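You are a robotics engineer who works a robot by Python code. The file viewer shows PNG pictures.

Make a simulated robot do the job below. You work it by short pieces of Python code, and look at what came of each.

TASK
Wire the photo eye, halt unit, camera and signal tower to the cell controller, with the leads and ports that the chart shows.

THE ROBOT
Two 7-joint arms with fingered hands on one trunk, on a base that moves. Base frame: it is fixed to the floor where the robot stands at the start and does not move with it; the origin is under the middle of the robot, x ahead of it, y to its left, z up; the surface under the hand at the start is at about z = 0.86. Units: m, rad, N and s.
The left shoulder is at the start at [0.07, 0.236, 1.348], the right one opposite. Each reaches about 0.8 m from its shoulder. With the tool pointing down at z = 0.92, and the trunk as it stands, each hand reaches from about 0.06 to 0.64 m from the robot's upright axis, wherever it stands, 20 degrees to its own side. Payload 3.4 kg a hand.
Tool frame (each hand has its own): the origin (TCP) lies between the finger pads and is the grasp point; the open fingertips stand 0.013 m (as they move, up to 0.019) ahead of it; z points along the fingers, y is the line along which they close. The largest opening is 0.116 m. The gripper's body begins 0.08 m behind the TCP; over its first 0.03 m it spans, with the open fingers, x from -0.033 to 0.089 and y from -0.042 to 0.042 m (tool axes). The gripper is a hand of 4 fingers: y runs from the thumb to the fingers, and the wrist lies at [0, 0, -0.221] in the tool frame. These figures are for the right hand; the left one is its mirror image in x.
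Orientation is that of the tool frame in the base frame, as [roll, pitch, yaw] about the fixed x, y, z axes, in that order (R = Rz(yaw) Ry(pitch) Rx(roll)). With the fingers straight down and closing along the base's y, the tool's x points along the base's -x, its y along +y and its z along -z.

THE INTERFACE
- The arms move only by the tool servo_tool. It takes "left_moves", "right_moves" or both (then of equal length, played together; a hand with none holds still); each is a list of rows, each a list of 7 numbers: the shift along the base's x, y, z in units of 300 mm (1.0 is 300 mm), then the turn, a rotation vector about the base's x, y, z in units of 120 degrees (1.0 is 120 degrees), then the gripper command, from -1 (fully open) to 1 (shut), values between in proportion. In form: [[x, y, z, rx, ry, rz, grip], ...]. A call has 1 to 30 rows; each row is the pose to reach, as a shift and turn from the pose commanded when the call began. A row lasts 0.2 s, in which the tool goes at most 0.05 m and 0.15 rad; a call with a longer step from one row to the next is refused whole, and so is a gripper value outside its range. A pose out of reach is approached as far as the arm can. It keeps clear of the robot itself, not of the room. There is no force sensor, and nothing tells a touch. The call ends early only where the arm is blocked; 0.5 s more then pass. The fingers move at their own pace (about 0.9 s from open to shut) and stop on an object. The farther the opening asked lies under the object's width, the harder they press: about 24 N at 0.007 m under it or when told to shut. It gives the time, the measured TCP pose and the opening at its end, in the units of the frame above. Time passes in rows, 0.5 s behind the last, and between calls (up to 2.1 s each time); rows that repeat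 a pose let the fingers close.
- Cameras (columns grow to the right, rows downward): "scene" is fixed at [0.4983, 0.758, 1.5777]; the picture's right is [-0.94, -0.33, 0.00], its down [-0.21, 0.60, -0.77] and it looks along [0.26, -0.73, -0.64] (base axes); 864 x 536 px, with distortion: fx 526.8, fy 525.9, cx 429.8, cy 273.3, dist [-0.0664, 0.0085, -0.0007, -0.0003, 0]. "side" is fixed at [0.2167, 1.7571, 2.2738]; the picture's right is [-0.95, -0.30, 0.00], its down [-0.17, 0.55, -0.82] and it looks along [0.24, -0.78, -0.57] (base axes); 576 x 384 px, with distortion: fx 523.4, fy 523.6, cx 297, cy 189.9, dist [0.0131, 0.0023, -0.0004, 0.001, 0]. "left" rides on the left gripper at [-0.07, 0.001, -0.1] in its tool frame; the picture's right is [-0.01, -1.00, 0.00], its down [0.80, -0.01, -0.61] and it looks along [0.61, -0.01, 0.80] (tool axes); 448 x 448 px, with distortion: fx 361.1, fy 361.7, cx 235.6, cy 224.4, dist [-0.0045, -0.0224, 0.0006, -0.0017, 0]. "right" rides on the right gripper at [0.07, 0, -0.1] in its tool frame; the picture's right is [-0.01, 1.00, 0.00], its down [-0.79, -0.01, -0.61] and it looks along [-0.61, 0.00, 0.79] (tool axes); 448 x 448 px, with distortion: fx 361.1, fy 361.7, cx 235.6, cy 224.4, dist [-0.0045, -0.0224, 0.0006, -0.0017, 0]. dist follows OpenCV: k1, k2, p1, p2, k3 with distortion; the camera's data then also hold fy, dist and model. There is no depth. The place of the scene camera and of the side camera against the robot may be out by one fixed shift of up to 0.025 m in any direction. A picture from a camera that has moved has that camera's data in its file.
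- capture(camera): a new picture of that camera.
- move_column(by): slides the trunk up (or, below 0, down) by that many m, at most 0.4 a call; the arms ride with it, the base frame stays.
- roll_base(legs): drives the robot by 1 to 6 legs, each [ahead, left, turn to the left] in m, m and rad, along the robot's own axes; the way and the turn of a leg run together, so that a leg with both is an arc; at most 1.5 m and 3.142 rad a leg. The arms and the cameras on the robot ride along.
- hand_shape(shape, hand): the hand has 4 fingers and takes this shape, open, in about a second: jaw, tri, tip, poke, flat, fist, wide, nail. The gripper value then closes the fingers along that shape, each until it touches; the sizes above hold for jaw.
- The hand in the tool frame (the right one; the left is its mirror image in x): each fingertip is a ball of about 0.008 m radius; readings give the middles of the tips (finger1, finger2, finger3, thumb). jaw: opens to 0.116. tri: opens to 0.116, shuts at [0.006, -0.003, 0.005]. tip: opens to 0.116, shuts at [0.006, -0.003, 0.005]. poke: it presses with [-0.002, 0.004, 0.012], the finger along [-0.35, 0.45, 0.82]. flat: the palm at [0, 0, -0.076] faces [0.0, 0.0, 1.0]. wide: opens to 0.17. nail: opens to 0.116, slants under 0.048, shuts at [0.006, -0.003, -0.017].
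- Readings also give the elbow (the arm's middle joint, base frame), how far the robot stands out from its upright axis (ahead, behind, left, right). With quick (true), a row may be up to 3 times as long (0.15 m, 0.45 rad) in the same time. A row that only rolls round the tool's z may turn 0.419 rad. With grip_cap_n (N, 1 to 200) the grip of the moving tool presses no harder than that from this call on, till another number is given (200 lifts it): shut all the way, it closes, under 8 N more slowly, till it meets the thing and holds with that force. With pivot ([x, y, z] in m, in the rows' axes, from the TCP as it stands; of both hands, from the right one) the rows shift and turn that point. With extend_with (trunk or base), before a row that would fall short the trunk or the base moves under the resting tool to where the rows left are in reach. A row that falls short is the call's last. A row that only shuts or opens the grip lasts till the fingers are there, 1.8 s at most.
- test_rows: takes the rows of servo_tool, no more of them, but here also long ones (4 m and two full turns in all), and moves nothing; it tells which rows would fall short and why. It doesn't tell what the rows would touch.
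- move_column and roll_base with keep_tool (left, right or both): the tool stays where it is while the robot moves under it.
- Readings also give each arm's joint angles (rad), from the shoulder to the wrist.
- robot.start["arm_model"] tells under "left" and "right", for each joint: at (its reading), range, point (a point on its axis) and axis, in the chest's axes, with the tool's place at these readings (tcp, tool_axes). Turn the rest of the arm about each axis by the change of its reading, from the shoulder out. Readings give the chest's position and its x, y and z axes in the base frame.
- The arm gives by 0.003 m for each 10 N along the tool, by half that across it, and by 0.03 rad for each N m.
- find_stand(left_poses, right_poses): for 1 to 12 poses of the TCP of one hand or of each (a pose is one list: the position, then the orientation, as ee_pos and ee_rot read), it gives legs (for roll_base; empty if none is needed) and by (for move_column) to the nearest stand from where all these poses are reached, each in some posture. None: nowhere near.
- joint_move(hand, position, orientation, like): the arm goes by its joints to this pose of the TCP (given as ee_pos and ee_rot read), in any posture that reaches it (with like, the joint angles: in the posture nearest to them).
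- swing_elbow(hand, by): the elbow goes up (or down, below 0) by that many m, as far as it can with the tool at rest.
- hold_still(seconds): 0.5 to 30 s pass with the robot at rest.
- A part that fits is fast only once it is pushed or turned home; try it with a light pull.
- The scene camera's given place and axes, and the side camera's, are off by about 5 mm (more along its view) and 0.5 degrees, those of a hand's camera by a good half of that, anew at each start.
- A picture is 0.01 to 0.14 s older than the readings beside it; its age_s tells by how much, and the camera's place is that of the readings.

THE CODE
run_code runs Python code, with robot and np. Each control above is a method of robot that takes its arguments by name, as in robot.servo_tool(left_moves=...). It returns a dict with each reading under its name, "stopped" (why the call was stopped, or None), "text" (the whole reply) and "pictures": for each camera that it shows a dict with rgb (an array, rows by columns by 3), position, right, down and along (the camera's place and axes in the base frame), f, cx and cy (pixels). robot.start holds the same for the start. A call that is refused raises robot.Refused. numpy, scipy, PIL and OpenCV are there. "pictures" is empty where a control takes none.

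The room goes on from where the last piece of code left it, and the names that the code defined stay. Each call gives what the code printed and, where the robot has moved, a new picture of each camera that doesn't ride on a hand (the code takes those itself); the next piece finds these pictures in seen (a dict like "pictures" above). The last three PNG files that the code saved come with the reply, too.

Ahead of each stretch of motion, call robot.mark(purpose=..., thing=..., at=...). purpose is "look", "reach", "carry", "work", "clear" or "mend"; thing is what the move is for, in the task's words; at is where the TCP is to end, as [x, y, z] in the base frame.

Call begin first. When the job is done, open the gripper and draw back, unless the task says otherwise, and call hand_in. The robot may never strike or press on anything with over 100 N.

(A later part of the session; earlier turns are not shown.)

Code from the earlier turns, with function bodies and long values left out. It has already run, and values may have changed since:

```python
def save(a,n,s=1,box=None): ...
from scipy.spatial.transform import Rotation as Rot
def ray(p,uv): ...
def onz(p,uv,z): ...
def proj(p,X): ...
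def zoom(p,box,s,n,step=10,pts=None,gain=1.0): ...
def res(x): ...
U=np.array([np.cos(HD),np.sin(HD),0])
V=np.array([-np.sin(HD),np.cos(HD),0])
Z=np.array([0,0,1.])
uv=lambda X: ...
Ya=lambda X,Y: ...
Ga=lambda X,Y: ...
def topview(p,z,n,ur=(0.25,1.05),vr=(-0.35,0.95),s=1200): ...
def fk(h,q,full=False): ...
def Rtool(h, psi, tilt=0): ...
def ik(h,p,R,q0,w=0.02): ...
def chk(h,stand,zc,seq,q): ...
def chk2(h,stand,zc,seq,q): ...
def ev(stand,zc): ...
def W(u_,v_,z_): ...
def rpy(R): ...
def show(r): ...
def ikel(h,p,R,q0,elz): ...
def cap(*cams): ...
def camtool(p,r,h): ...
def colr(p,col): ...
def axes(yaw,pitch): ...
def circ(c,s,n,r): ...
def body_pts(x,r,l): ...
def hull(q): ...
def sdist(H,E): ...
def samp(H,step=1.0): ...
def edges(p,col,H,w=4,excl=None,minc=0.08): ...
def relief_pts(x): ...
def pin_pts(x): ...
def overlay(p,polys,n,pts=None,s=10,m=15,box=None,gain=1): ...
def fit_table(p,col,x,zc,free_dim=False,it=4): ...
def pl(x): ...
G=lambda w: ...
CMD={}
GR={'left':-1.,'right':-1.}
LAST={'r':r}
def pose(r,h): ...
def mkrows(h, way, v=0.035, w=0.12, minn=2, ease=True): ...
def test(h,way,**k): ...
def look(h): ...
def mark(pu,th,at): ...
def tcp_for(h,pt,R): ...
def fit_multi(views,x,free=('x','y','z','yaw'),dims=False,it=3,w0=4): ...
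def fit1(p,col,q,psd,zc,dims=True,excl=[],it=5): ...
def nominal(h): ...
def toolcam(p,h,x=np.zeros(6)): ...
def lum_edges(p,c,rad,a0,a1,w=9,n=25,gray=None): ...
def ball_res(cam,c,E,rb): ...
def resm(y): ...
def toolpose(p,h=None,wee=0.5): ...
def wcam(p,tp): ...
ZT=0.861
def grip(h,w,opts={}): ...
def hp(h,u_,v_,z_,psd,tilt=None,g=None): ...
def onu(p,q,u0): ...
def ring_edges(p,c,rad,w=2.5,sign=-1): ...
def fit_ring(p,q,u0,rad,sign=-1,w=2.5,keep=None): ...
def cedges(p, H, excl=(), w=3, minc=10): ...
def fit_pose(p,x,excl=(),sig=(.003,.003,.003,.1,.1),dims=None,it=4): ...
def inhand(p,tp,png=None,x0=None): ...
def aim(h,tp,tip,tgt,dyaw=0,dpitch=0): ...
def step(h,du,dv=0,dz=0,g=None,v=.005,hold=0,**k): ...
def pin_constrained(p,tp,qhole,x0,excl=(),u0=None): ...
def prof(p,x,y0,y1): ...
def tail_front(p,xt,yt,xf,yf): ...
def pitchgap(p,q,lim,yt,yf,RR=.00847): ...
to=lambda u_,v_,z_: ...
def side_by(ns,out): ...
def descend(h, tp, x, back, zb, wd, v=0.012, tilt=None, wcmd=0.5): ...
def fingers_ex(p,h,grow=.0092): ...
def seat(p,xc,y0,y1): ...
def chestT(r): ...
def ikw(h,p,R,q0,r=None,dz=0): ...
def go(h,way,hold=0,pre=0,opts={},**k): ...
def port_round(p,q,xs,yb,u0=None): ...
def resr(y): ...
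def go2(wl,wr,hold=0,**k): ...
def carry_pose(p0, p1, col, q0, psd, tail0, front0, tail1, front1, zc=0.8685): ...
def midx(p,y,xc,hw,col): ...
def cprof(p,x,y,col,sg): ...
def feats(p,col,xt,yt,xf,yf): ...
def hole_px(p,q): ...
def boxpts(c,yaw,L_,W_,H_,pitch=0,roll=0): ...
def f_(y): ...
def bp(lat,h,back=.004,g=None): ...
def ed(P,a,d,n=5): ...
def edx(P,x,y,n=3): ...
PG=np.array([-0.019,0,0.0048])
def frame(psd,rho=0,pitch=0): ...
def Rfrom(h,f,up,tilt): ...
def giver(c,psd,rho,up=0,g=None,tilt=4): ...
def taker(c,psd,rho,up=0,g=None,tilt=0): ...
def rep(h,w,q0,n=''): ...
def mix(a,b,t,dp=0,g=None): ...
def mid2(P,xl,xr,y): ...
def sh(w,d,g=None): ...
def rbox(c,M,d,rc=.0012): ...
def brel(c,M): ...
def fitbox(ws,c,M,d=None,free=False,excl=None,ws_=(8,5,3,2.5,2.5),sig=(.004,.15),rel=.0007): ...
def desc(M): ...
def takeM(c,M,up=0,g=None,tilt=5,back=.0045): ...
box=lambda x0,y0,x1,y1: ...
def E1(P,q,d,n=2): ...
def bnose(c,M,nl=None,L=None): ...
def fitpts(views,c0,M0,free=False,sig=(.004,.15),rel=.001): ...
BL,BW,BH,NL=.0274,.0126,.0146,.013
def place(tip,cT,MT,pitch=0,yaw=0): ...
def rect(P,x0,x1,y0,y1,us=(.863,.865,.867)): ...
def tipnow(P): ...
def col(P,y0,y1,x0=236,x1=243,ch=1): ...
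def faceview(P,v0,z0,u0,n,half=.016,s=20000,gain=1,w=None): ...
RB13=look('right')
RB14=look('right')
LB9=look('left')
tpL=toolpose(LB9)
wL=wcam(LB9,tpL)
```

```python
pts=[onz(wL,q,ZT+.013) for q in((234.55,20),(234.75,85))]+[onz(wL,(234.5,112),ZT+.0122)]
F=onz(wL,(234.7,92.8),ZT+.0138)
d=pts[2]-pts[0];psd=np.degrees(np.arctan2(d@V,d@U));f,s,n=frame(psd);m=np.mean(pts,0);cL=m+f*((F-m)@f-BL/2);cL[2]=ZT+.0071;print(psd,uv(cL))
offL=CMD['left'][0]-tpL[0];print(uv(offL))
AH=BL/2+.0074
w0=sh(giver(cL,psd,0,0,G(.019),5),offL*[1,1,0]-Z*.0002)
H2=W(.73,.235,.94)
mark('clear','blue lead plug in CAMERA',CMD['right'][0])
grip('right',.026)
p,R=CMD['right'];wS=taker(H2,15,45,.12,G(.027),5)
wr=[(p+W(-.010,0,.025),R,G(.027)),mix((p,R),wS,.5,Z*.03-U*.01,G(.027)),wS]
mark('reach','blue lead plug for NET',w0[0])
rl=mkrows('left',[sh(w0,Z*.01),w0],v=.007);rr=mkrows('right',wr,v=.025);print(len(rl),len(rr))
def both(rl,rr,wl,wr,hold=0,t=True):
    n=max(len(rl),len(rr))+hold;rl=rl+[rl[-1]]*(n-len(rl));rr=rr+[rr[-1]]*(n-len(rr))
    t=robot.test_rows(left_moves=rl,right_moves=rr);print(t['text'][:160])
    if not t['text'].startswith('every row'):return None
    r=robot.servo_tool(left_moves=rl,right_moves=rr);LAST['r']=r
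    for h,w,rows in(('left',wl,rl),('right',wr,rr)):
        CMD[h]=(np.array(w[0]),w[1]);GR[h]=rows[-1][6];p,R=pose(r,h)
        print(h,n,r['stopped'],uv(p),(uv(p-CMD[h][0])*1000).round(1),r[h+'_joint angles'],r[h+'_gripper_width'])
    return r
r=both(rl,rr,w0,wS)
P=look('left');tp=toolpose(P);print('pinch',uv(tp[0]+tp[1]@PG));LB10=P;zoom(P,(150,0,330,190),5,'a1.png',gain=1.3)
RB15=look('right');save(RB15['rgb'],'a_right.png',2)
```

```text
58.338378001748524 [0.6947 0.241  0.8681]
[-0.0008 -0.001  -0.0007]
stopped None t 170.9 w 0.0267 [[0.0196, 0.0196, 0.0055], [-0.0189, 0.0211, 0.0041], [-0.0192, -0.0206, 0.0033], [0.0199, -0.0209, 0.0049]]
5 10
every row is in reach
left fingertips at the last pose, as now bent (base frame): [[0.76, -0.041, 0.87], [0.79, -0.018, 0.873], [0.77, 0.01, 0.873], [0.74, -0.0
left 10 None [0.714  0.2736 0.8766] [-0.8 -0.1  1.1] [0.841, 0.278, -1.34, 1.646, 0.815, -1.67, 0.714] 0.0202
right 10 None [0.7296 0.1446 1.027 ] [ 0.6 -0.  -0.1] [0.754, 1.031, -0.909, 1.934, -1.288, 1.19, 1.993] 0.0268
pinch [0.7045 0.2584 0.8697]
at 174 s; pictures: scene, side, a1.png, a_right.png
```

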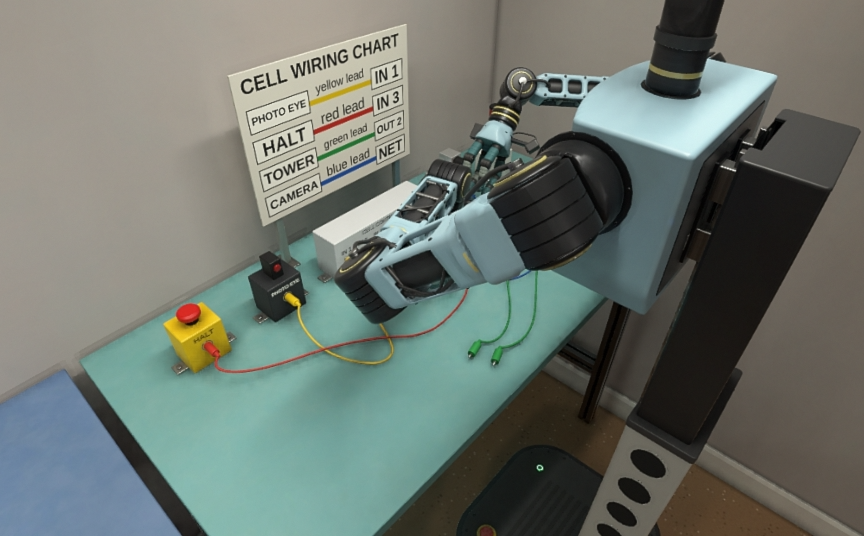

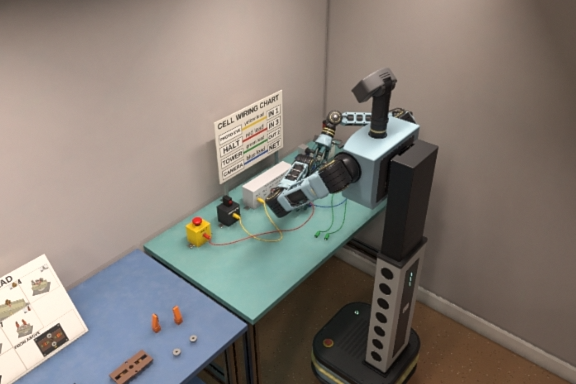

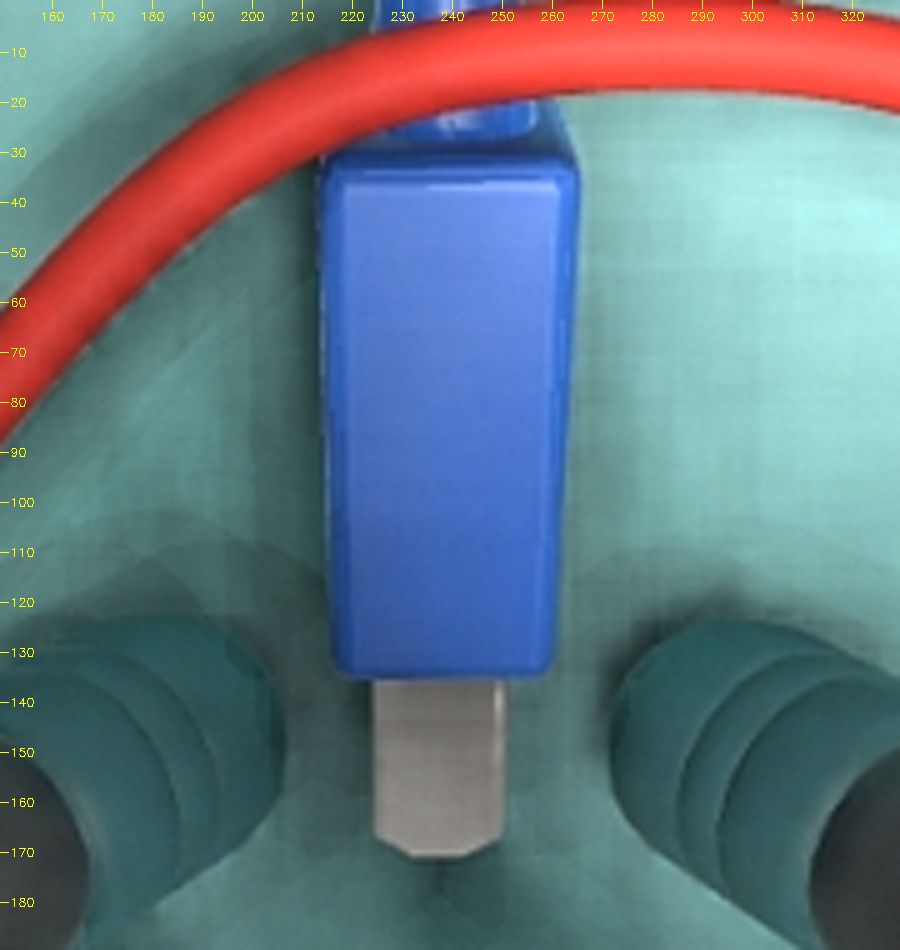

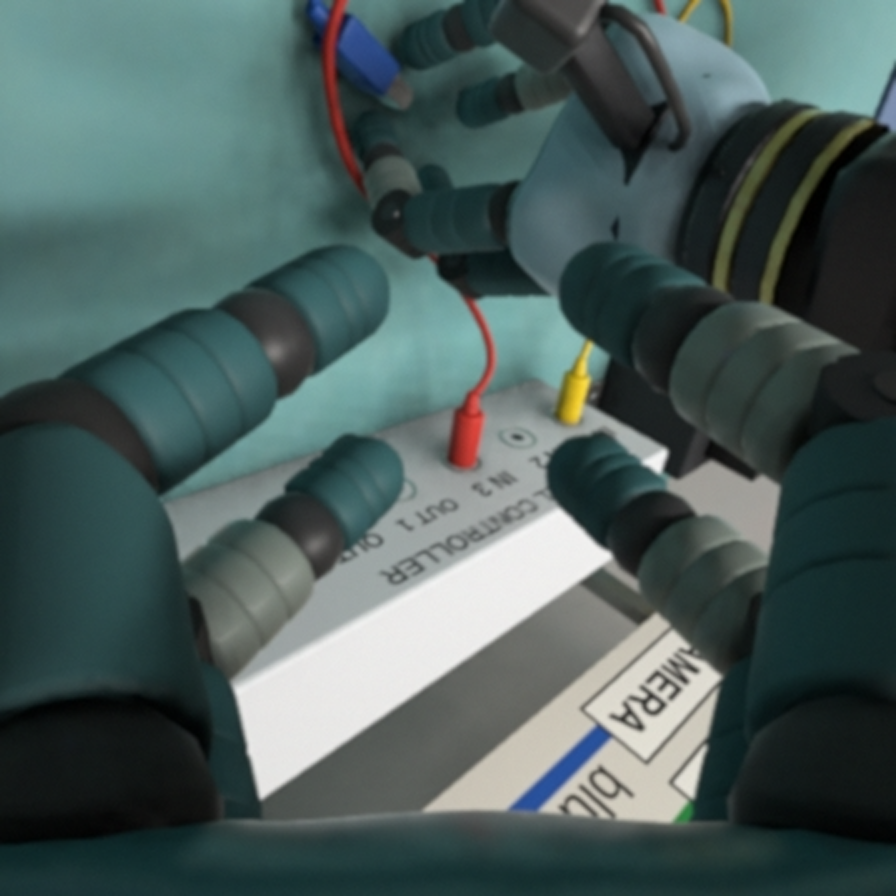

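```python
p,R=CMD['left']
r=go('left',[(p+f*.0018-Z*.001,R,1.0)],v=.001,hold=3);ft=np.array(r['left_fingertips']);print(ft.round(4).tolist())
LB11=look('left');zoom(LB11,(150,0,330,190),4,'t1.png',gain=1.3)
if ft[0,1]-ft[3,1]>.015:
    p,R=CMD['left'];R2=Rot.from_rotvec(Z*np.radians(-8)).as_matrix()@R
    pin=p+R@PG;f2=frame(52)[0]
    way=[(p+f*.008+Z*.003,R,None),(pin+f2*.034+Z*.008-R2@PG,R2,None)]
    mark('carry','blue lead plug for NET (hand over, quarter roll)',giver(H2,15,45)[0])
    r=go('left',way,v=.01)
LB12=look('left');zoom(LB12,(150,0,330,190),4,'t2.png',gain=1.3);side_by(['t1.png','t2.png'],'a1.png')
RB16=look('right');save(RB16['rgb'],'a_right.png',2)
```

```text
rows 6 stopped None t 175.8 tcp uv [0.7149 0.2762 0.8749] err mm [-0.7  1.   0.4] rot err [0.005 0.006 0.006] w 0.0126 q [0.841, 0.281, -1.34, 1.642, 0.815, -1.665, 0.707] chest z 1.2799
[[-0.0191, 0.0074, 0.002], [0.0189, 0.0053, 0.001], [0.0189, -0.0051, 0.0005], [-0.018, -0.01, 0.002]]
rows 5 stopped None t 177.2 tcp uv [0.7377 0.3022 0.8831] err mm [-1.   1.7  0.6] rot err [0.006 0.008 0.006] w 0.0126 q [0.881, 0.353, -1.325, 1.651, 0.862, -1.639, 0.515] chest z 1.2799
at 177 s; pictures: scene, side, a1.png, a_right.png
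```

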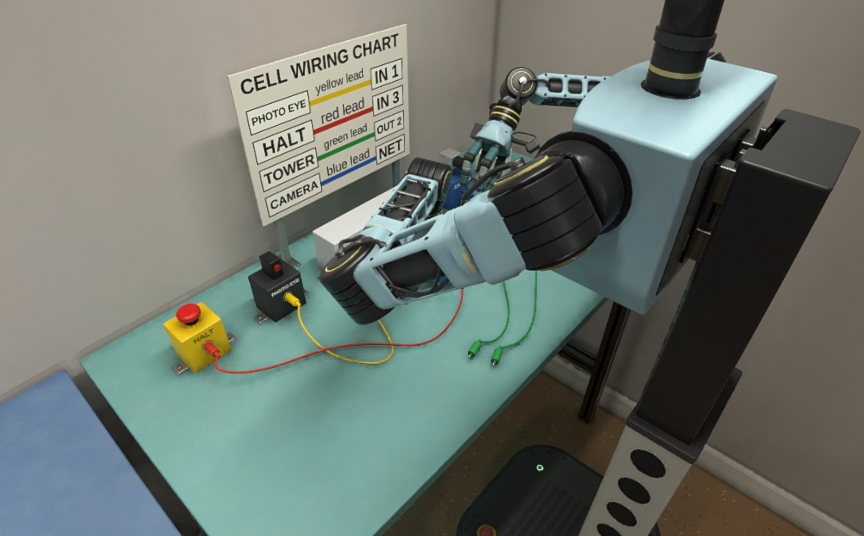

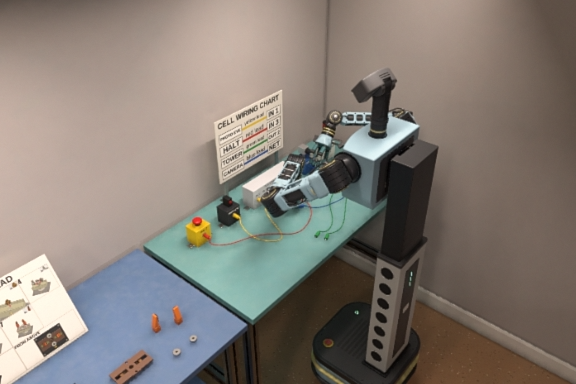

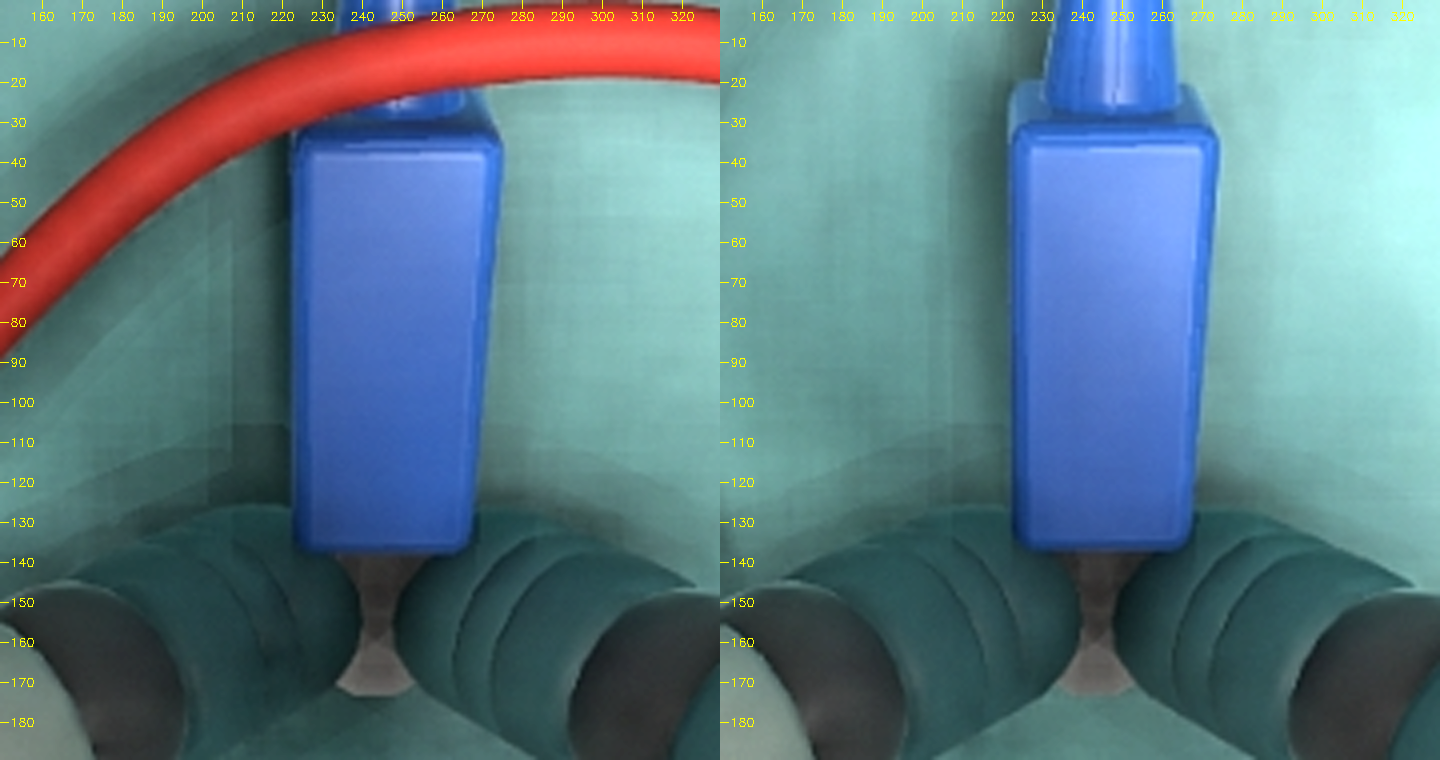

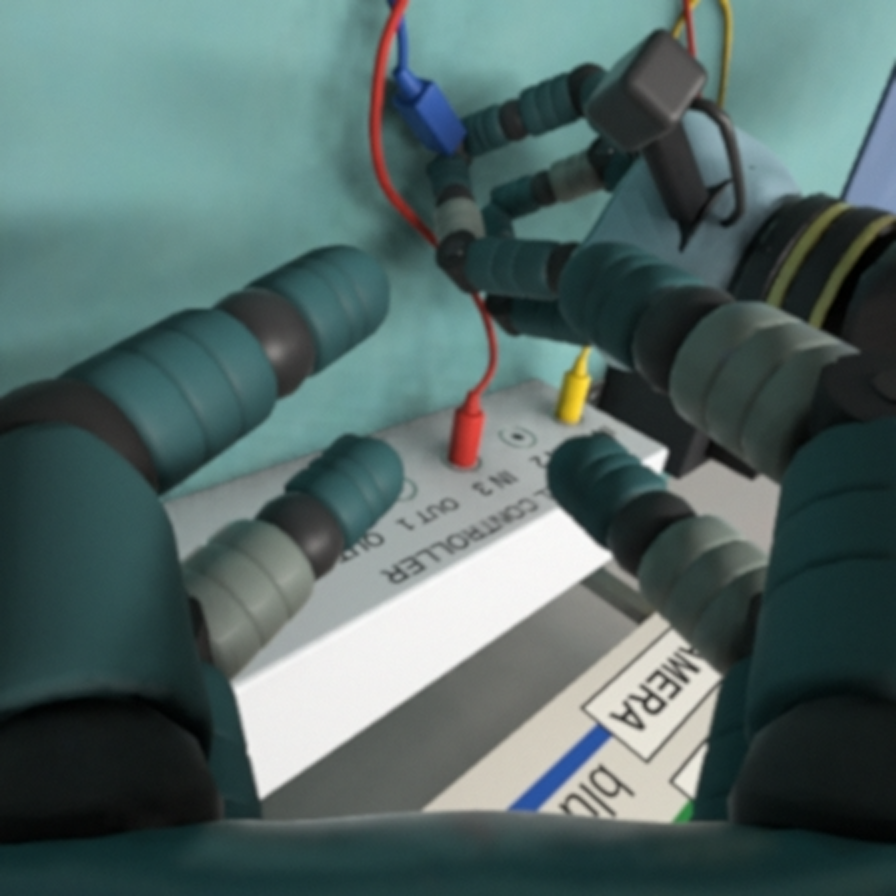

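```python
p,R=CMD['left']
wH=giver(H2,15,45,-.0012,None,5)
wl=[mix(CMD['left'],wH,.12,Z*.012),mix(CMD['left'],wH,.55,Z*.012),wH]
wS=taker(H2+W(-.001,.001,-.002),17,45,.065,G(.027),5)
rl=mkrows('left',wl,v=.02,w=.12);rr=mkrows('right',[wS],v=.012)
rr=[[0,0,0,0,0,0,GR['right']]]*(len(rl)-len(rr))+rr
r=both(rl,rr,wH,wS,hold=1)
LB13=look('left');RB17=look('right');save(LB13['rgb'],'a_left.png',2);save(RB17['rgb'],'a_right.png',2)
```

```text
every row is in reach
left fingertips at the last pose, as now bent (base frame): [[0.785, -0.063, 0.948], [0.823, -0.063, 0.949], [0.823, -0.056, 0.942], [0.78
left 11 None [0.7664 0.2509 0.944 ] [-0.7  1.3 -0.6] [0.735, 0.716, -1.194, 1.916, 1.042, -0.787, -0.244] 0.0126
right 11 None [0.7207 0.1831 0.9851] [ 0.9  0.3 -1.1] [0.724, 0.913, -0.993, 1.894, -1.396, 1.134, 1.993] 0.0268
at 180 s; pictures: scene, side, a_left.png, a_right.png
```

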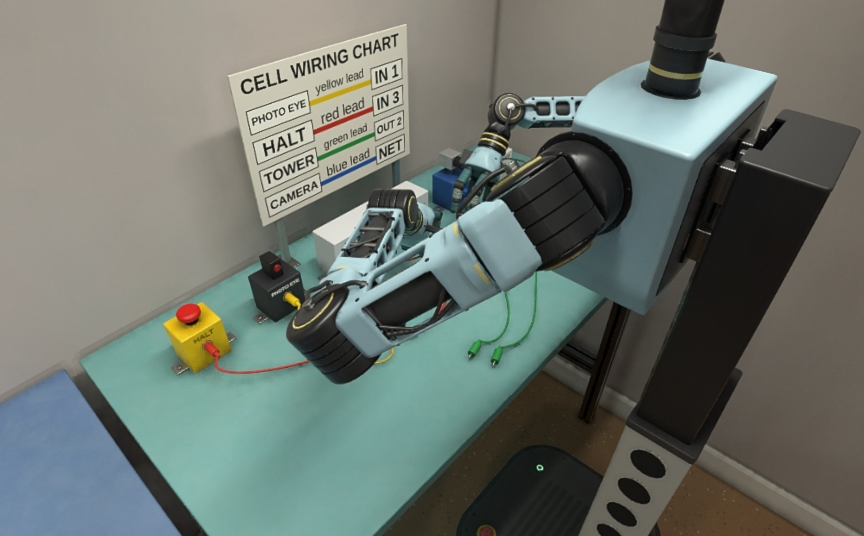

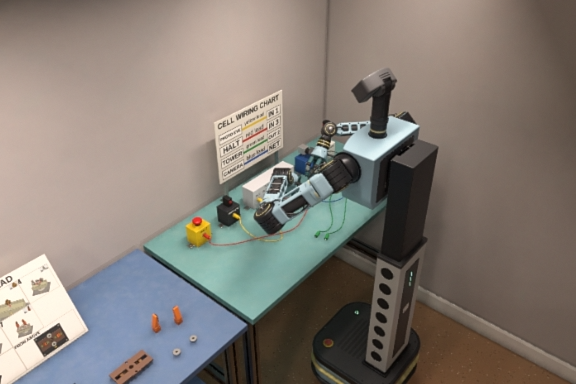

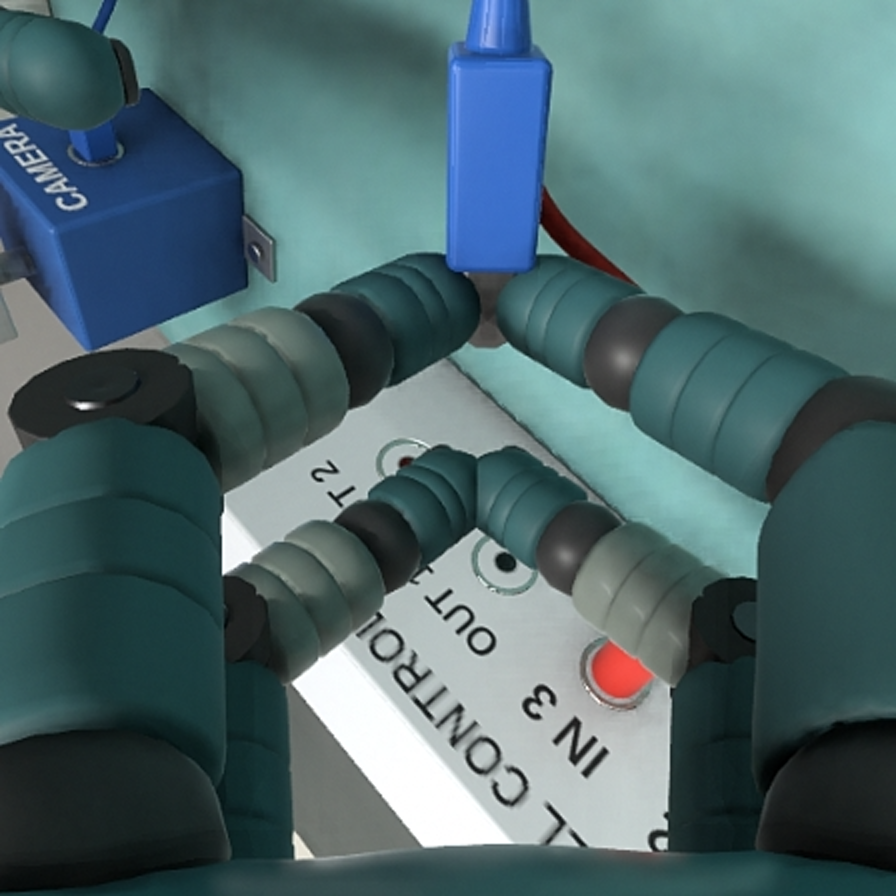

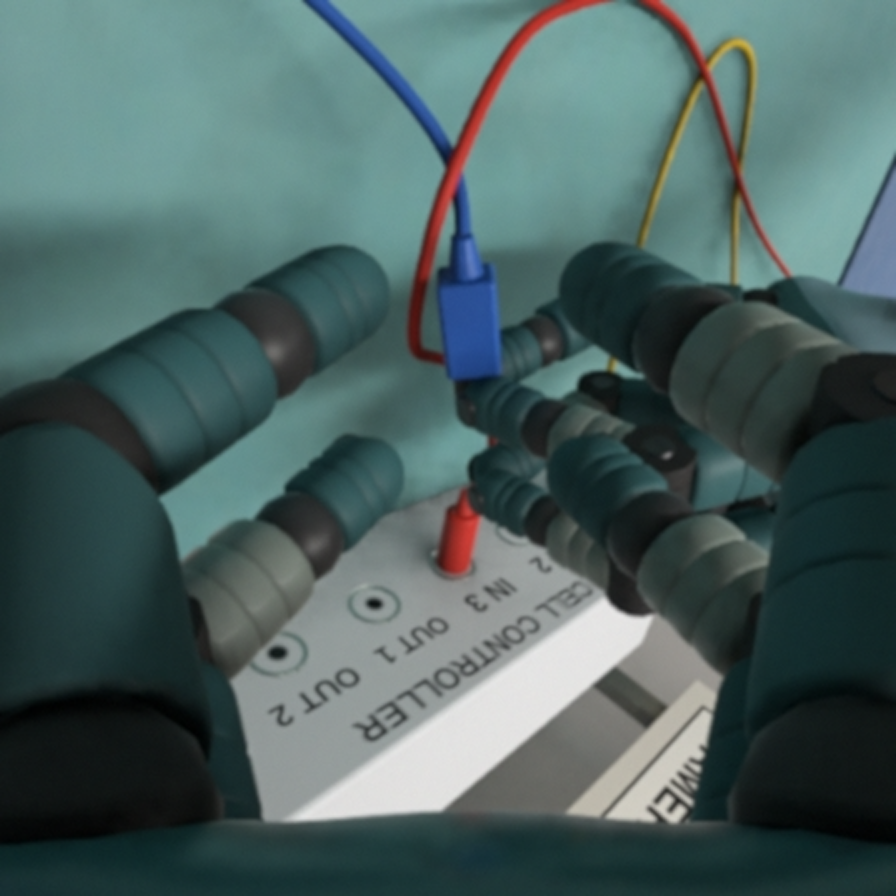

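```python
tpL=toolpose(LB13);tpR=toolpose(RB17);wL=wcam(LB13,tpL);wR=wcam(RB17,tpR)
cH,MH,dH,Es,rel=fitbox([wR,wL],H2+W(0,.001,-.003),np.column_stack(frame(17.5,44.5,3.5)),ws_=(8,6,4,3,2.5,2.5));print(desc(MH))
cv=[(262,18),(243,52),(228,82),(218,110),(211,140),(207,165),(210,177),(221,179)]
for q in cv:
    d=ray(wR,q);o=wR['position'];out=[]
    for dep in(0,5,10,15,20,30,40):
        X=o+d*((cH+MH[:,1]*dep/1e3-o)@MH[:,1])/(d@MH[:,1]);l=MH.T@(X-cH)*1e3;pq=proj(wL,X);out.append('%d:(f%d,n%d,z%d)->(%d,%d)'%(dep,l[0],l[2],(X[2]-ZT)*1e3,pq[0],pq[1]))
    print(q,' '.join(out))
zoom(LB13,(200,0,340,160),5,'t1.png',gain=1.3);zoom(RB17,(170,40,310,200),5,'t2.png',gain=1.3);side_by(['t1.png','t2.png'],'a1.png')
sd=cap('side');sc=cap('scene');zoom(sd,(240,160,360,250),8,'a2.png')
```

```text
c [0.7311 0.2339 0.9386] dims [27.4 12.6 14.6] rel [-1.05  2.53 -1.84] rms 0.49 [141, 264]
(np.float64(17.9), np.float64(4.4), np.float64(46.2))
(262, 18) 0:(f-65,n15,z83)->(244,-265) 5:(f-64,n16,z80)->(274,-263) 10:(f-63,n16,z77)->(304,-259) 15:(f-62,n17,z73)->(334,-253) 20:(f-61,n17,z70)->(363,-245) 30:(f-60,n18,z63)->(420,-225) 40:(f-58,n18,z57)->(471,-201)
(243, 52) 0:(f-53,n7,z78)->(241,-198) 5:(f-51,n7,z75)->(268,-189) 10:(f-50,n7,z71)->(294,-179) 15:(f-49,n7,z68)->(320,-169) 20:(f-48,n7,z64)->(345,-159) 30:(f-45,n8,z58)->(393,-139) 40:(f-43,n8,z51)->(438,-118)
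(228, 82) 0:(f-41,n0,z74)->(238,-115) 5:(f-39,n0,z70)->(261,-104) 10:(f-37,n0,z67)->(283,-94) 15:(f-36,n0,z63)->(304,-84) 20:(f-34,n0,z60)->(325,-74) 30:(f-31,n0,z53)->(365,-54) 40:(f-28,n0,z46)->(402,-35)
(218, 110) 0:(f-28,n-5,z71)->(236,-46) 5:(f-26,n-6,z67)->(256,-35) 10:(f-24,n-6,z64)->(275,-25) 15:(f-22,n-6,z60)->(293,-15) 20:(f-20,n-7,z56)->(311,-6) 30:(f-16,n-7,z49)->(345,12) 40:(f-12,n-8,z42)->(376,29)
(211, 140) 0:(f-13,n-10,z68)->(234,19) 5:(f-11,n-11,z65)->(251,28) 10:(f-8,n-11,z61)->(268,38) 15:(f-6,n-12,z57)->(284,47) 20:(f-3,n-12,z54)->(299,56) 30:(f1,n-13,z46)->(328,73) 40:(f6,n-14,z39)->(355,89)
(207, 165) 0:(f0,n-14,z67)->(233,67) 5:(f3,n-15,z63)->(248,77) 10:(f6,n-15,z59)->(263,86) 15:(f8,n-16,z56)->(277,95) 20:(f11,n-16,z52)->(291,103) 30:(f17,n-18,z44)->(317,119) 40:(f23,n-19,z37)->(341,134)
(210, 177) 0:(f7,n-14,z68)->(232,92) 5:(f10,n-14,z64)->(247,102) 10:(f13,n-15,z61)->(262,111) 15:(f17,n-15,z57)->(275,119) 20:(f20,n-16,z53)->(289,128) 30:(f26,n-17,z46)->(313,143) 40:(f32,n-18,z38)->(337,158)
(221, 179) 0:(f9,n-8,z72)->(232,104) 5:(f12,n-8,z68)->(248,113) 10:(f15,n-9,z65)->(263,123) 15:(f18,n-9,z61)->(277,132) 20:(f22,n-9,z58)->(291,141) 30:(f28,n-10,z51)->(316,157) 40:(f34,n-11,z43)->(340,172)
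at 180 s; pictures: a1.png, a2.png
```

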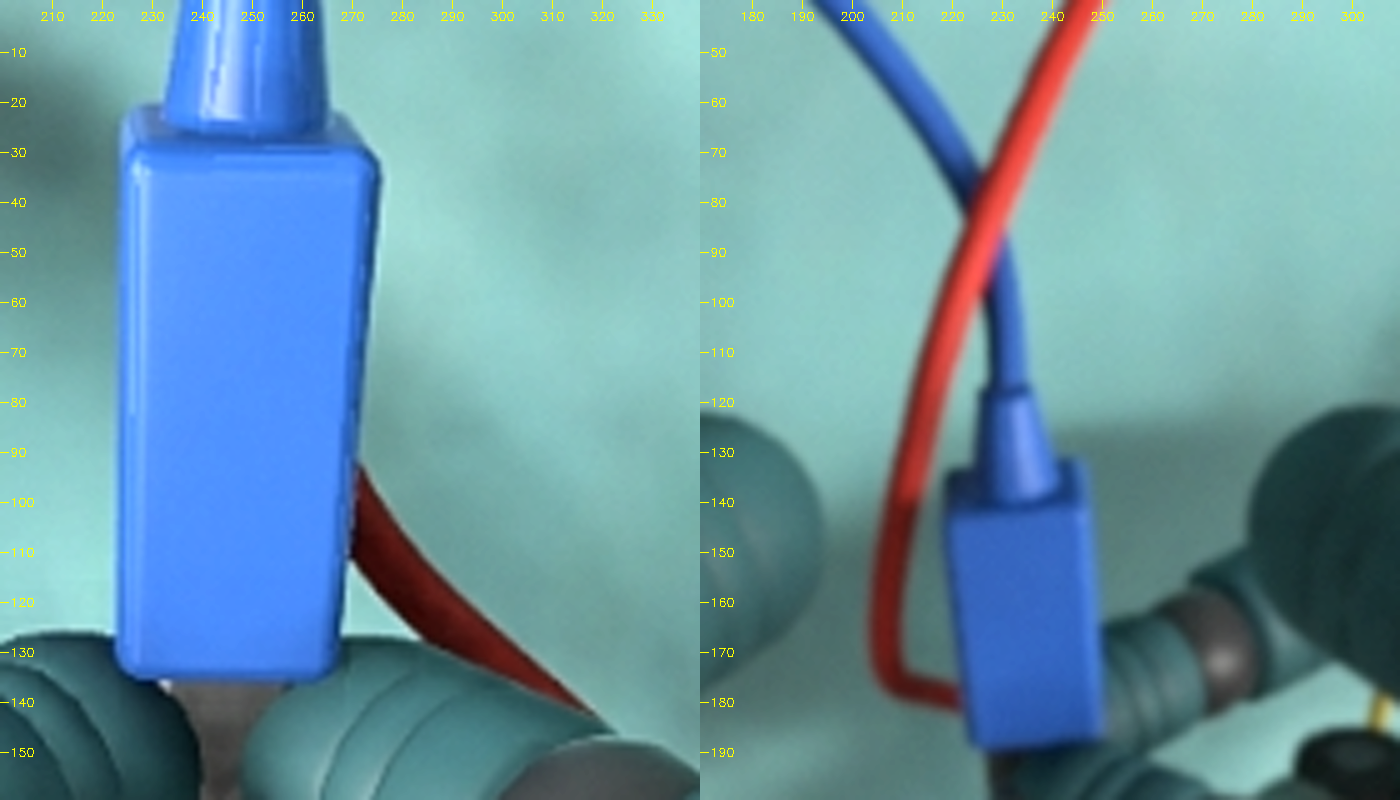

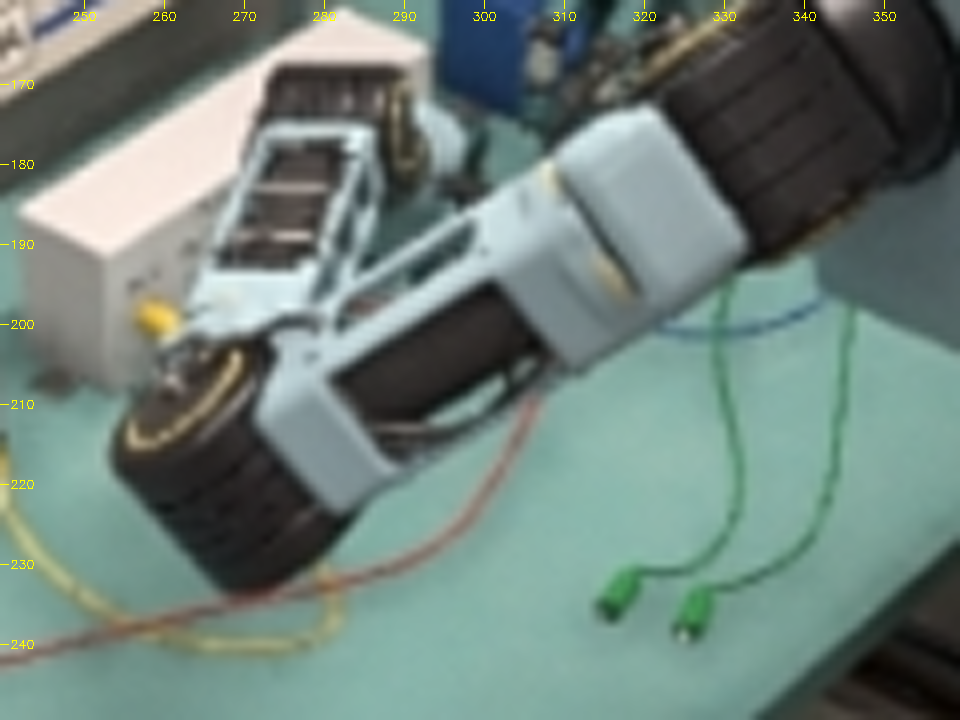

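```python
H3=W(.762,.19,.957);M3=np.column_stack(frame(6,46,20));dR=M3@MH.T
def rig(w):return (H3+dR@(w[0]-cH),dR@w[1],None)
wl3=rig(CMD['left']);wr3=rig(CMD['right'])
wl=[mix(CMD['left'],wl3,.5,U*.006+Z*.003),wl3];wr=[mix(CMD['right'],wr3,.5,U*.006+Z*.003),wr3]
rep('left',wl3,LAST['r']['left_joint angles']);rep('right',wr3,LAST['r']['right_joint angles'])
mark('carry','blue lead plug for NET (hand over, quarter roll)',wl3[0])
rl=mkrows('left',wl,v=.03,w=.2,minn=7);rr=mkrows('right',wr,v=.03,w=.2,minn=7);print(len(rl),len(rr))
r=both(rl,rr,wl3,wr3,hold=1)
LB14=look('left');RB18=look('right');save(LB14['rgb'],'a_left.png',2);save(RB18['rgb'],'a_right.png',2)
```

```text
left [ 0.86  0.54 -1.26  1.79  0.98 -0.77 -0.47] 0.0 0.0 elbow [1.1072 0.3694 0.7495]
 right [ 0.56  1.22 -0.94  2.13 -1.48  0.71  1.96] 0.0 0.0 elbow [ 0.9933 -0.4695  0.8155]
7 7
every row is in reach
left fingertips at the last pose, as now bent (base frame): [[0.792, -0.118, 0.971], [0.828, -0.126, 0.983], [0.832, -0.12, 0.976], [0.8, 
left 8 None [0.7963 0.1997 0.9748] [-1.1  2.1  1.6] [0.857, 0.553, -1.243, 1.81, 0.983, -0.789, -0.459] 0.0126
right 8 None [0.729  0.1389 0.9943] [ 0.3 -2.  -1.3] [0.525, 1.218, -0.908, 2.14, -1.482, 0.712, 1.969] 0.0268
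at 182 s; pictures: scene, side, a_left.png, a_right.png
```

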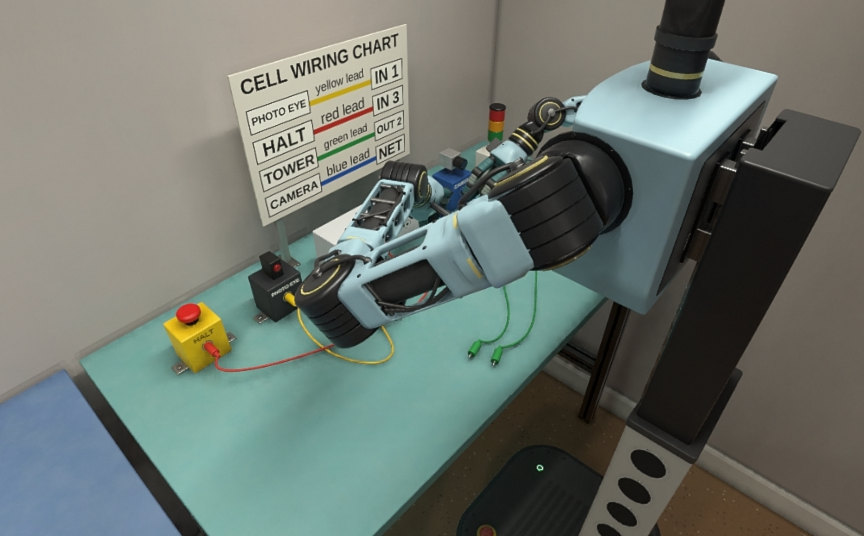

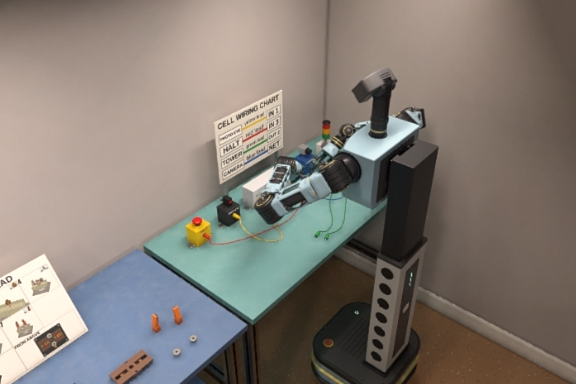

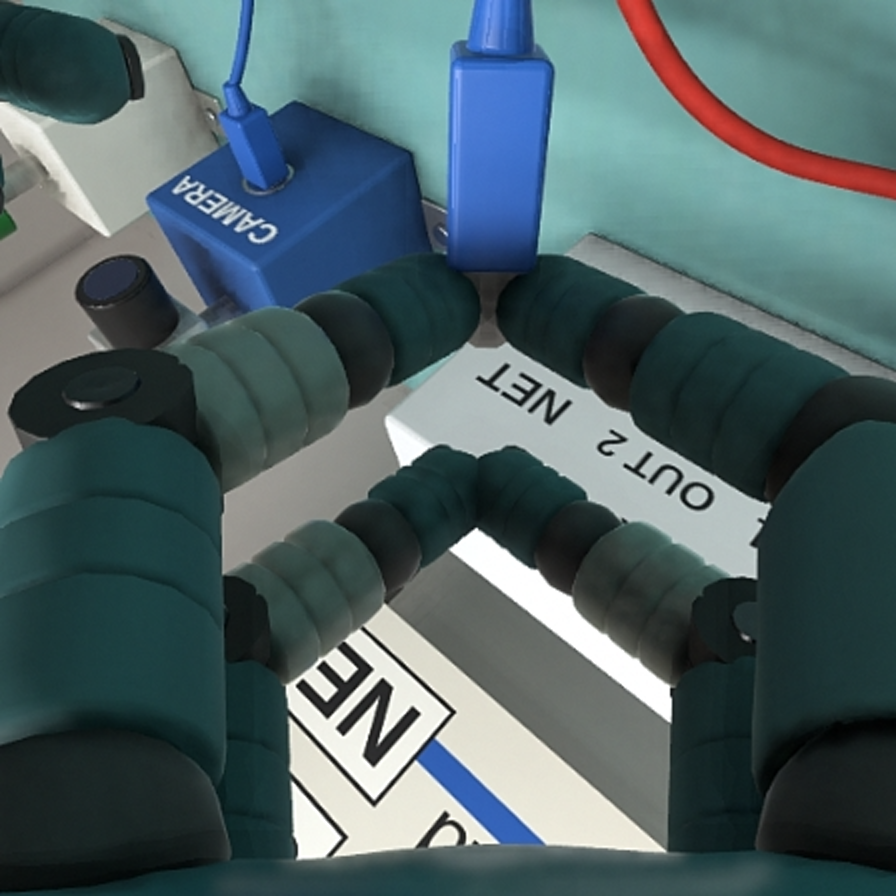

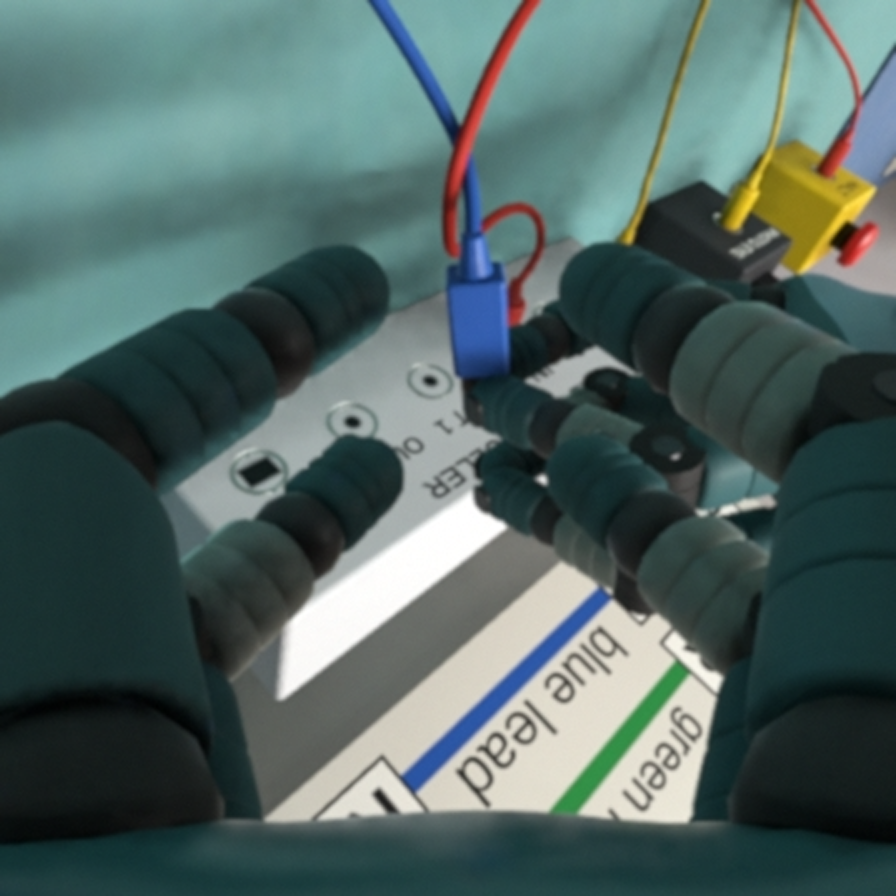

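```python
tpL=toolpose(LB14);tpR=toolpose(RB18);wL=wcam(LB14,tpL);wR=wcam(RB18,tpR)
cH,MH,dH,Es,rel=fitbox([wR,wL],H3+W(-.001,.002,0),M3,free=True,ws_=(8,6,4,3,2.5,2.5),rel=.0003);print(desc(MH))
offR=CMD['right'][0]-tpR[0];print(uv(offR))
way=[sh(takeM(cH,MH,.025,G(.026),4,.005),offR),sh(takeM(cH,MH,.002,G(.026),4,.005),offR)]
t=test('right',way,v=.013)
if t['text'].startswith('every row'):
    mark('reach','blue lead plug for NET (take from left hand)',way[-1][0])
    r=go('right',way,v=.013,hold=1)
    LB15=look('left');RB19=look('right');save(LB15['rgb'],'a_left.png',2);save(RB19['rgb'],'a_right.png',2)
```

```text
c [0.7629 0.1927 0.9568] dims [27.56 12.81 15.51] rel [-0.18  0.04 -0.62] rms 0.34 [136, 269]
(np.float64(5.6), np.float64(20.2), np.float64(46.0))
[-0.0008  0.0016  0.0011]
6 every row is in reach
right fingertips at the last pose, as now bent (base frame): [[0.743, -0.08, 0.955], [0.775, -0.093, 0.97], [0.776, -0.124, 0.943], [0.744, -0.112, 0.927]]
rows 7 stopped None t 183.6 tcp uv [0.74   0.1906 0.953 ] err mm [-0.   0.4  1.2] rot err [-0.001  0.003 -0.003] w 0.0268 q [0.525, 1.0, -1.011, 2.053, -1.806, 0.674, 2.091] chest z 1.2791
at 184 s; pictures: scene, side, a_left.png, a_right.png
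```

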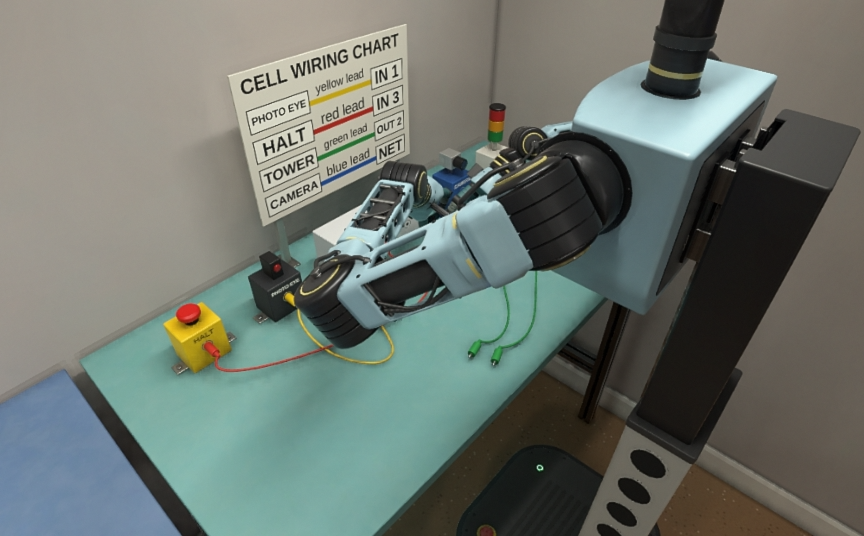

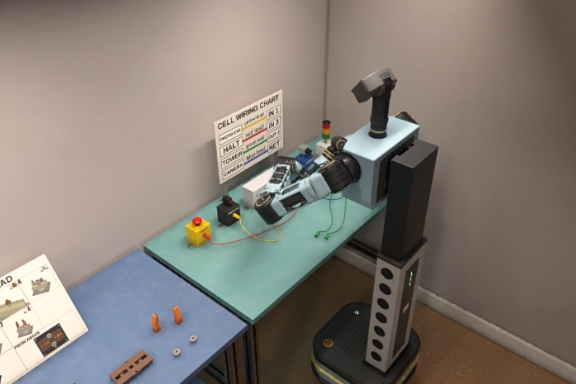

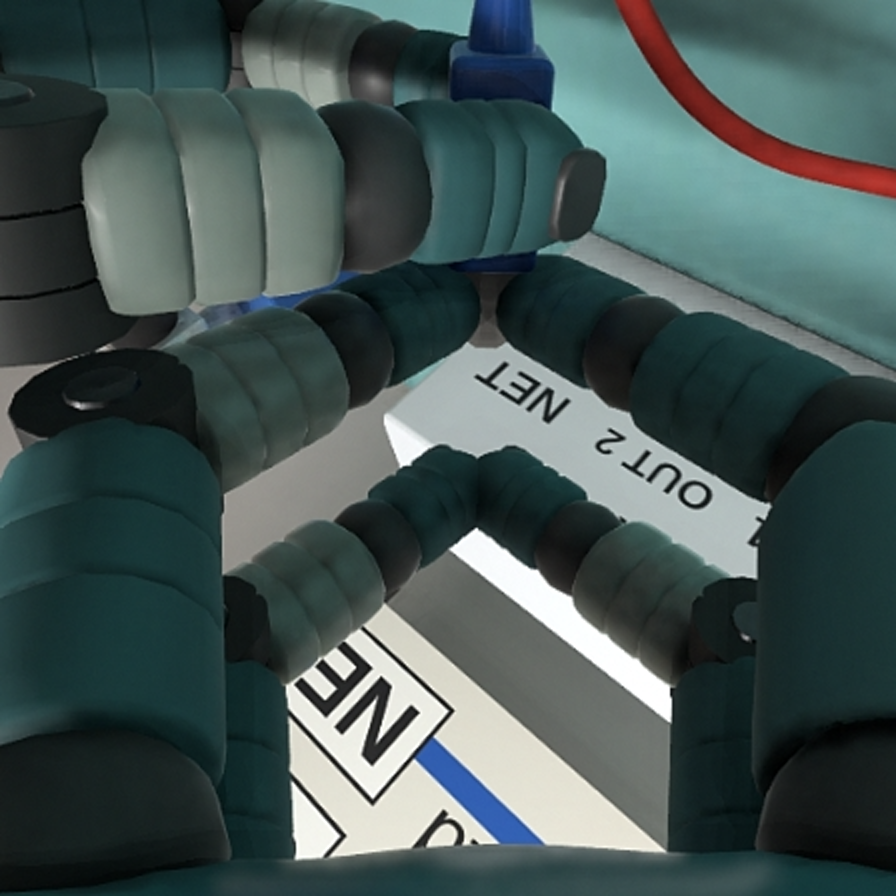

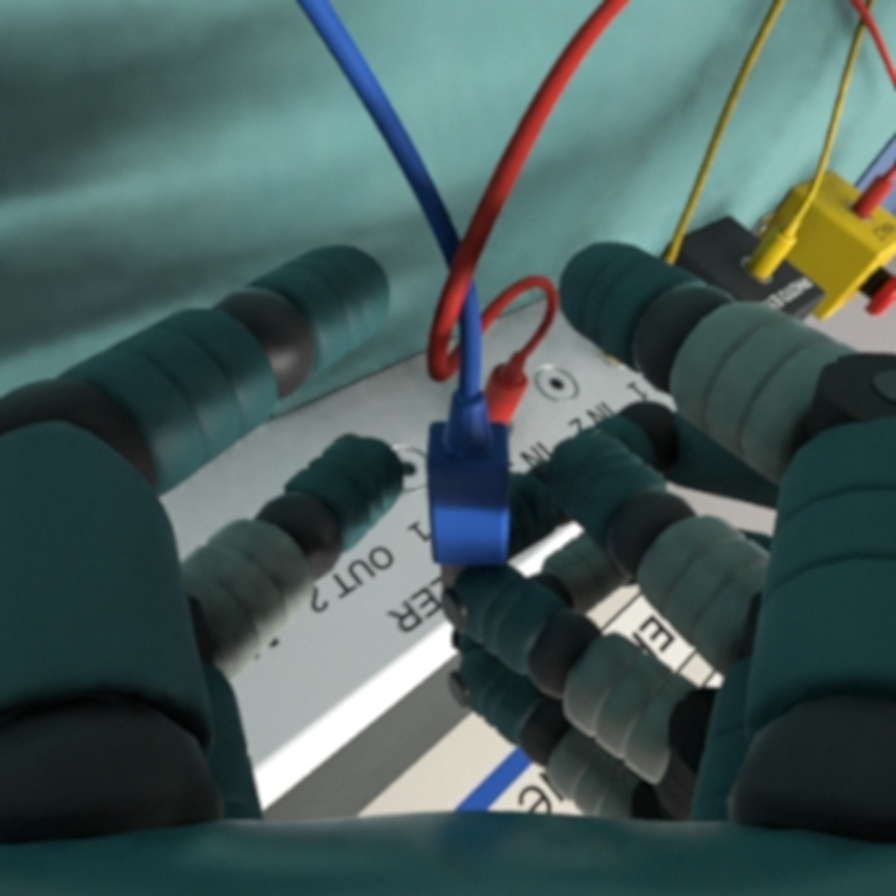

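```python
p,R=CMD['right']
r=go('right',[(p-MH[:,2]*.0017,R,1.0)],v=.001,hold=3);ft=np.array(r['right_fingertips']);print(ft.round(4).tolist())
RB20=look('right');zoom(RB20,(140,60,340,320),4,'t1.png',gain=1.3)
if ft[1,1]-ft[2,1]>.022 and ft[0,1]-ft[3,1]<.0125:
    p,R=CMD['left'];nL=-R[:,2]
    mark('clear','blue lead plug for NET',p+nL*.045)
    GR['left']=G(.02)
    r=go('left',[(p+nL*.045+MH[:,0]*.002,R,G(.02))],pre=3,v=.015)
    LB16=look('left');RB21=look('right');zoom(LB16,(140,0,340,260),4,'t2.png');zoom(RB21,(140,60,340,320),4,'t1.png',gain=1.3);side_by(['t2.png','t1.png'],'a1.png')
```

```text
rows 5 stopped None t 186.0 tcp uv [0.7419 0.1896 0.9495] err mm [ 1.4  0.5 -1.2] rot err [-0.001  0.003 -0.003] w 0.0038 q [0.525, 1.0, -1.012, 2.046, -1.803, 0.672, 2.082] chest z 1.2791
[[0.0187, 0.0061, 0.0035], [-0.0193, 0.0124, 0.004], [-0.0189, -0.0115, 0.0044], [0.019, -0.0046, 0.0016]]
rows 7 stopped None t 188.4 tcp uv [0.7849 0.2294 1.004 ] err mm [-0.3  1.1  0.1] rot err [0.009 0.008 0.005] w 0.0201 q [0.885, 0.684, -1.216, 1.955, 1.042, -0.82, -0.436] chest z 1.2805
at 188 s; pictures: scene, side, a1.png
```

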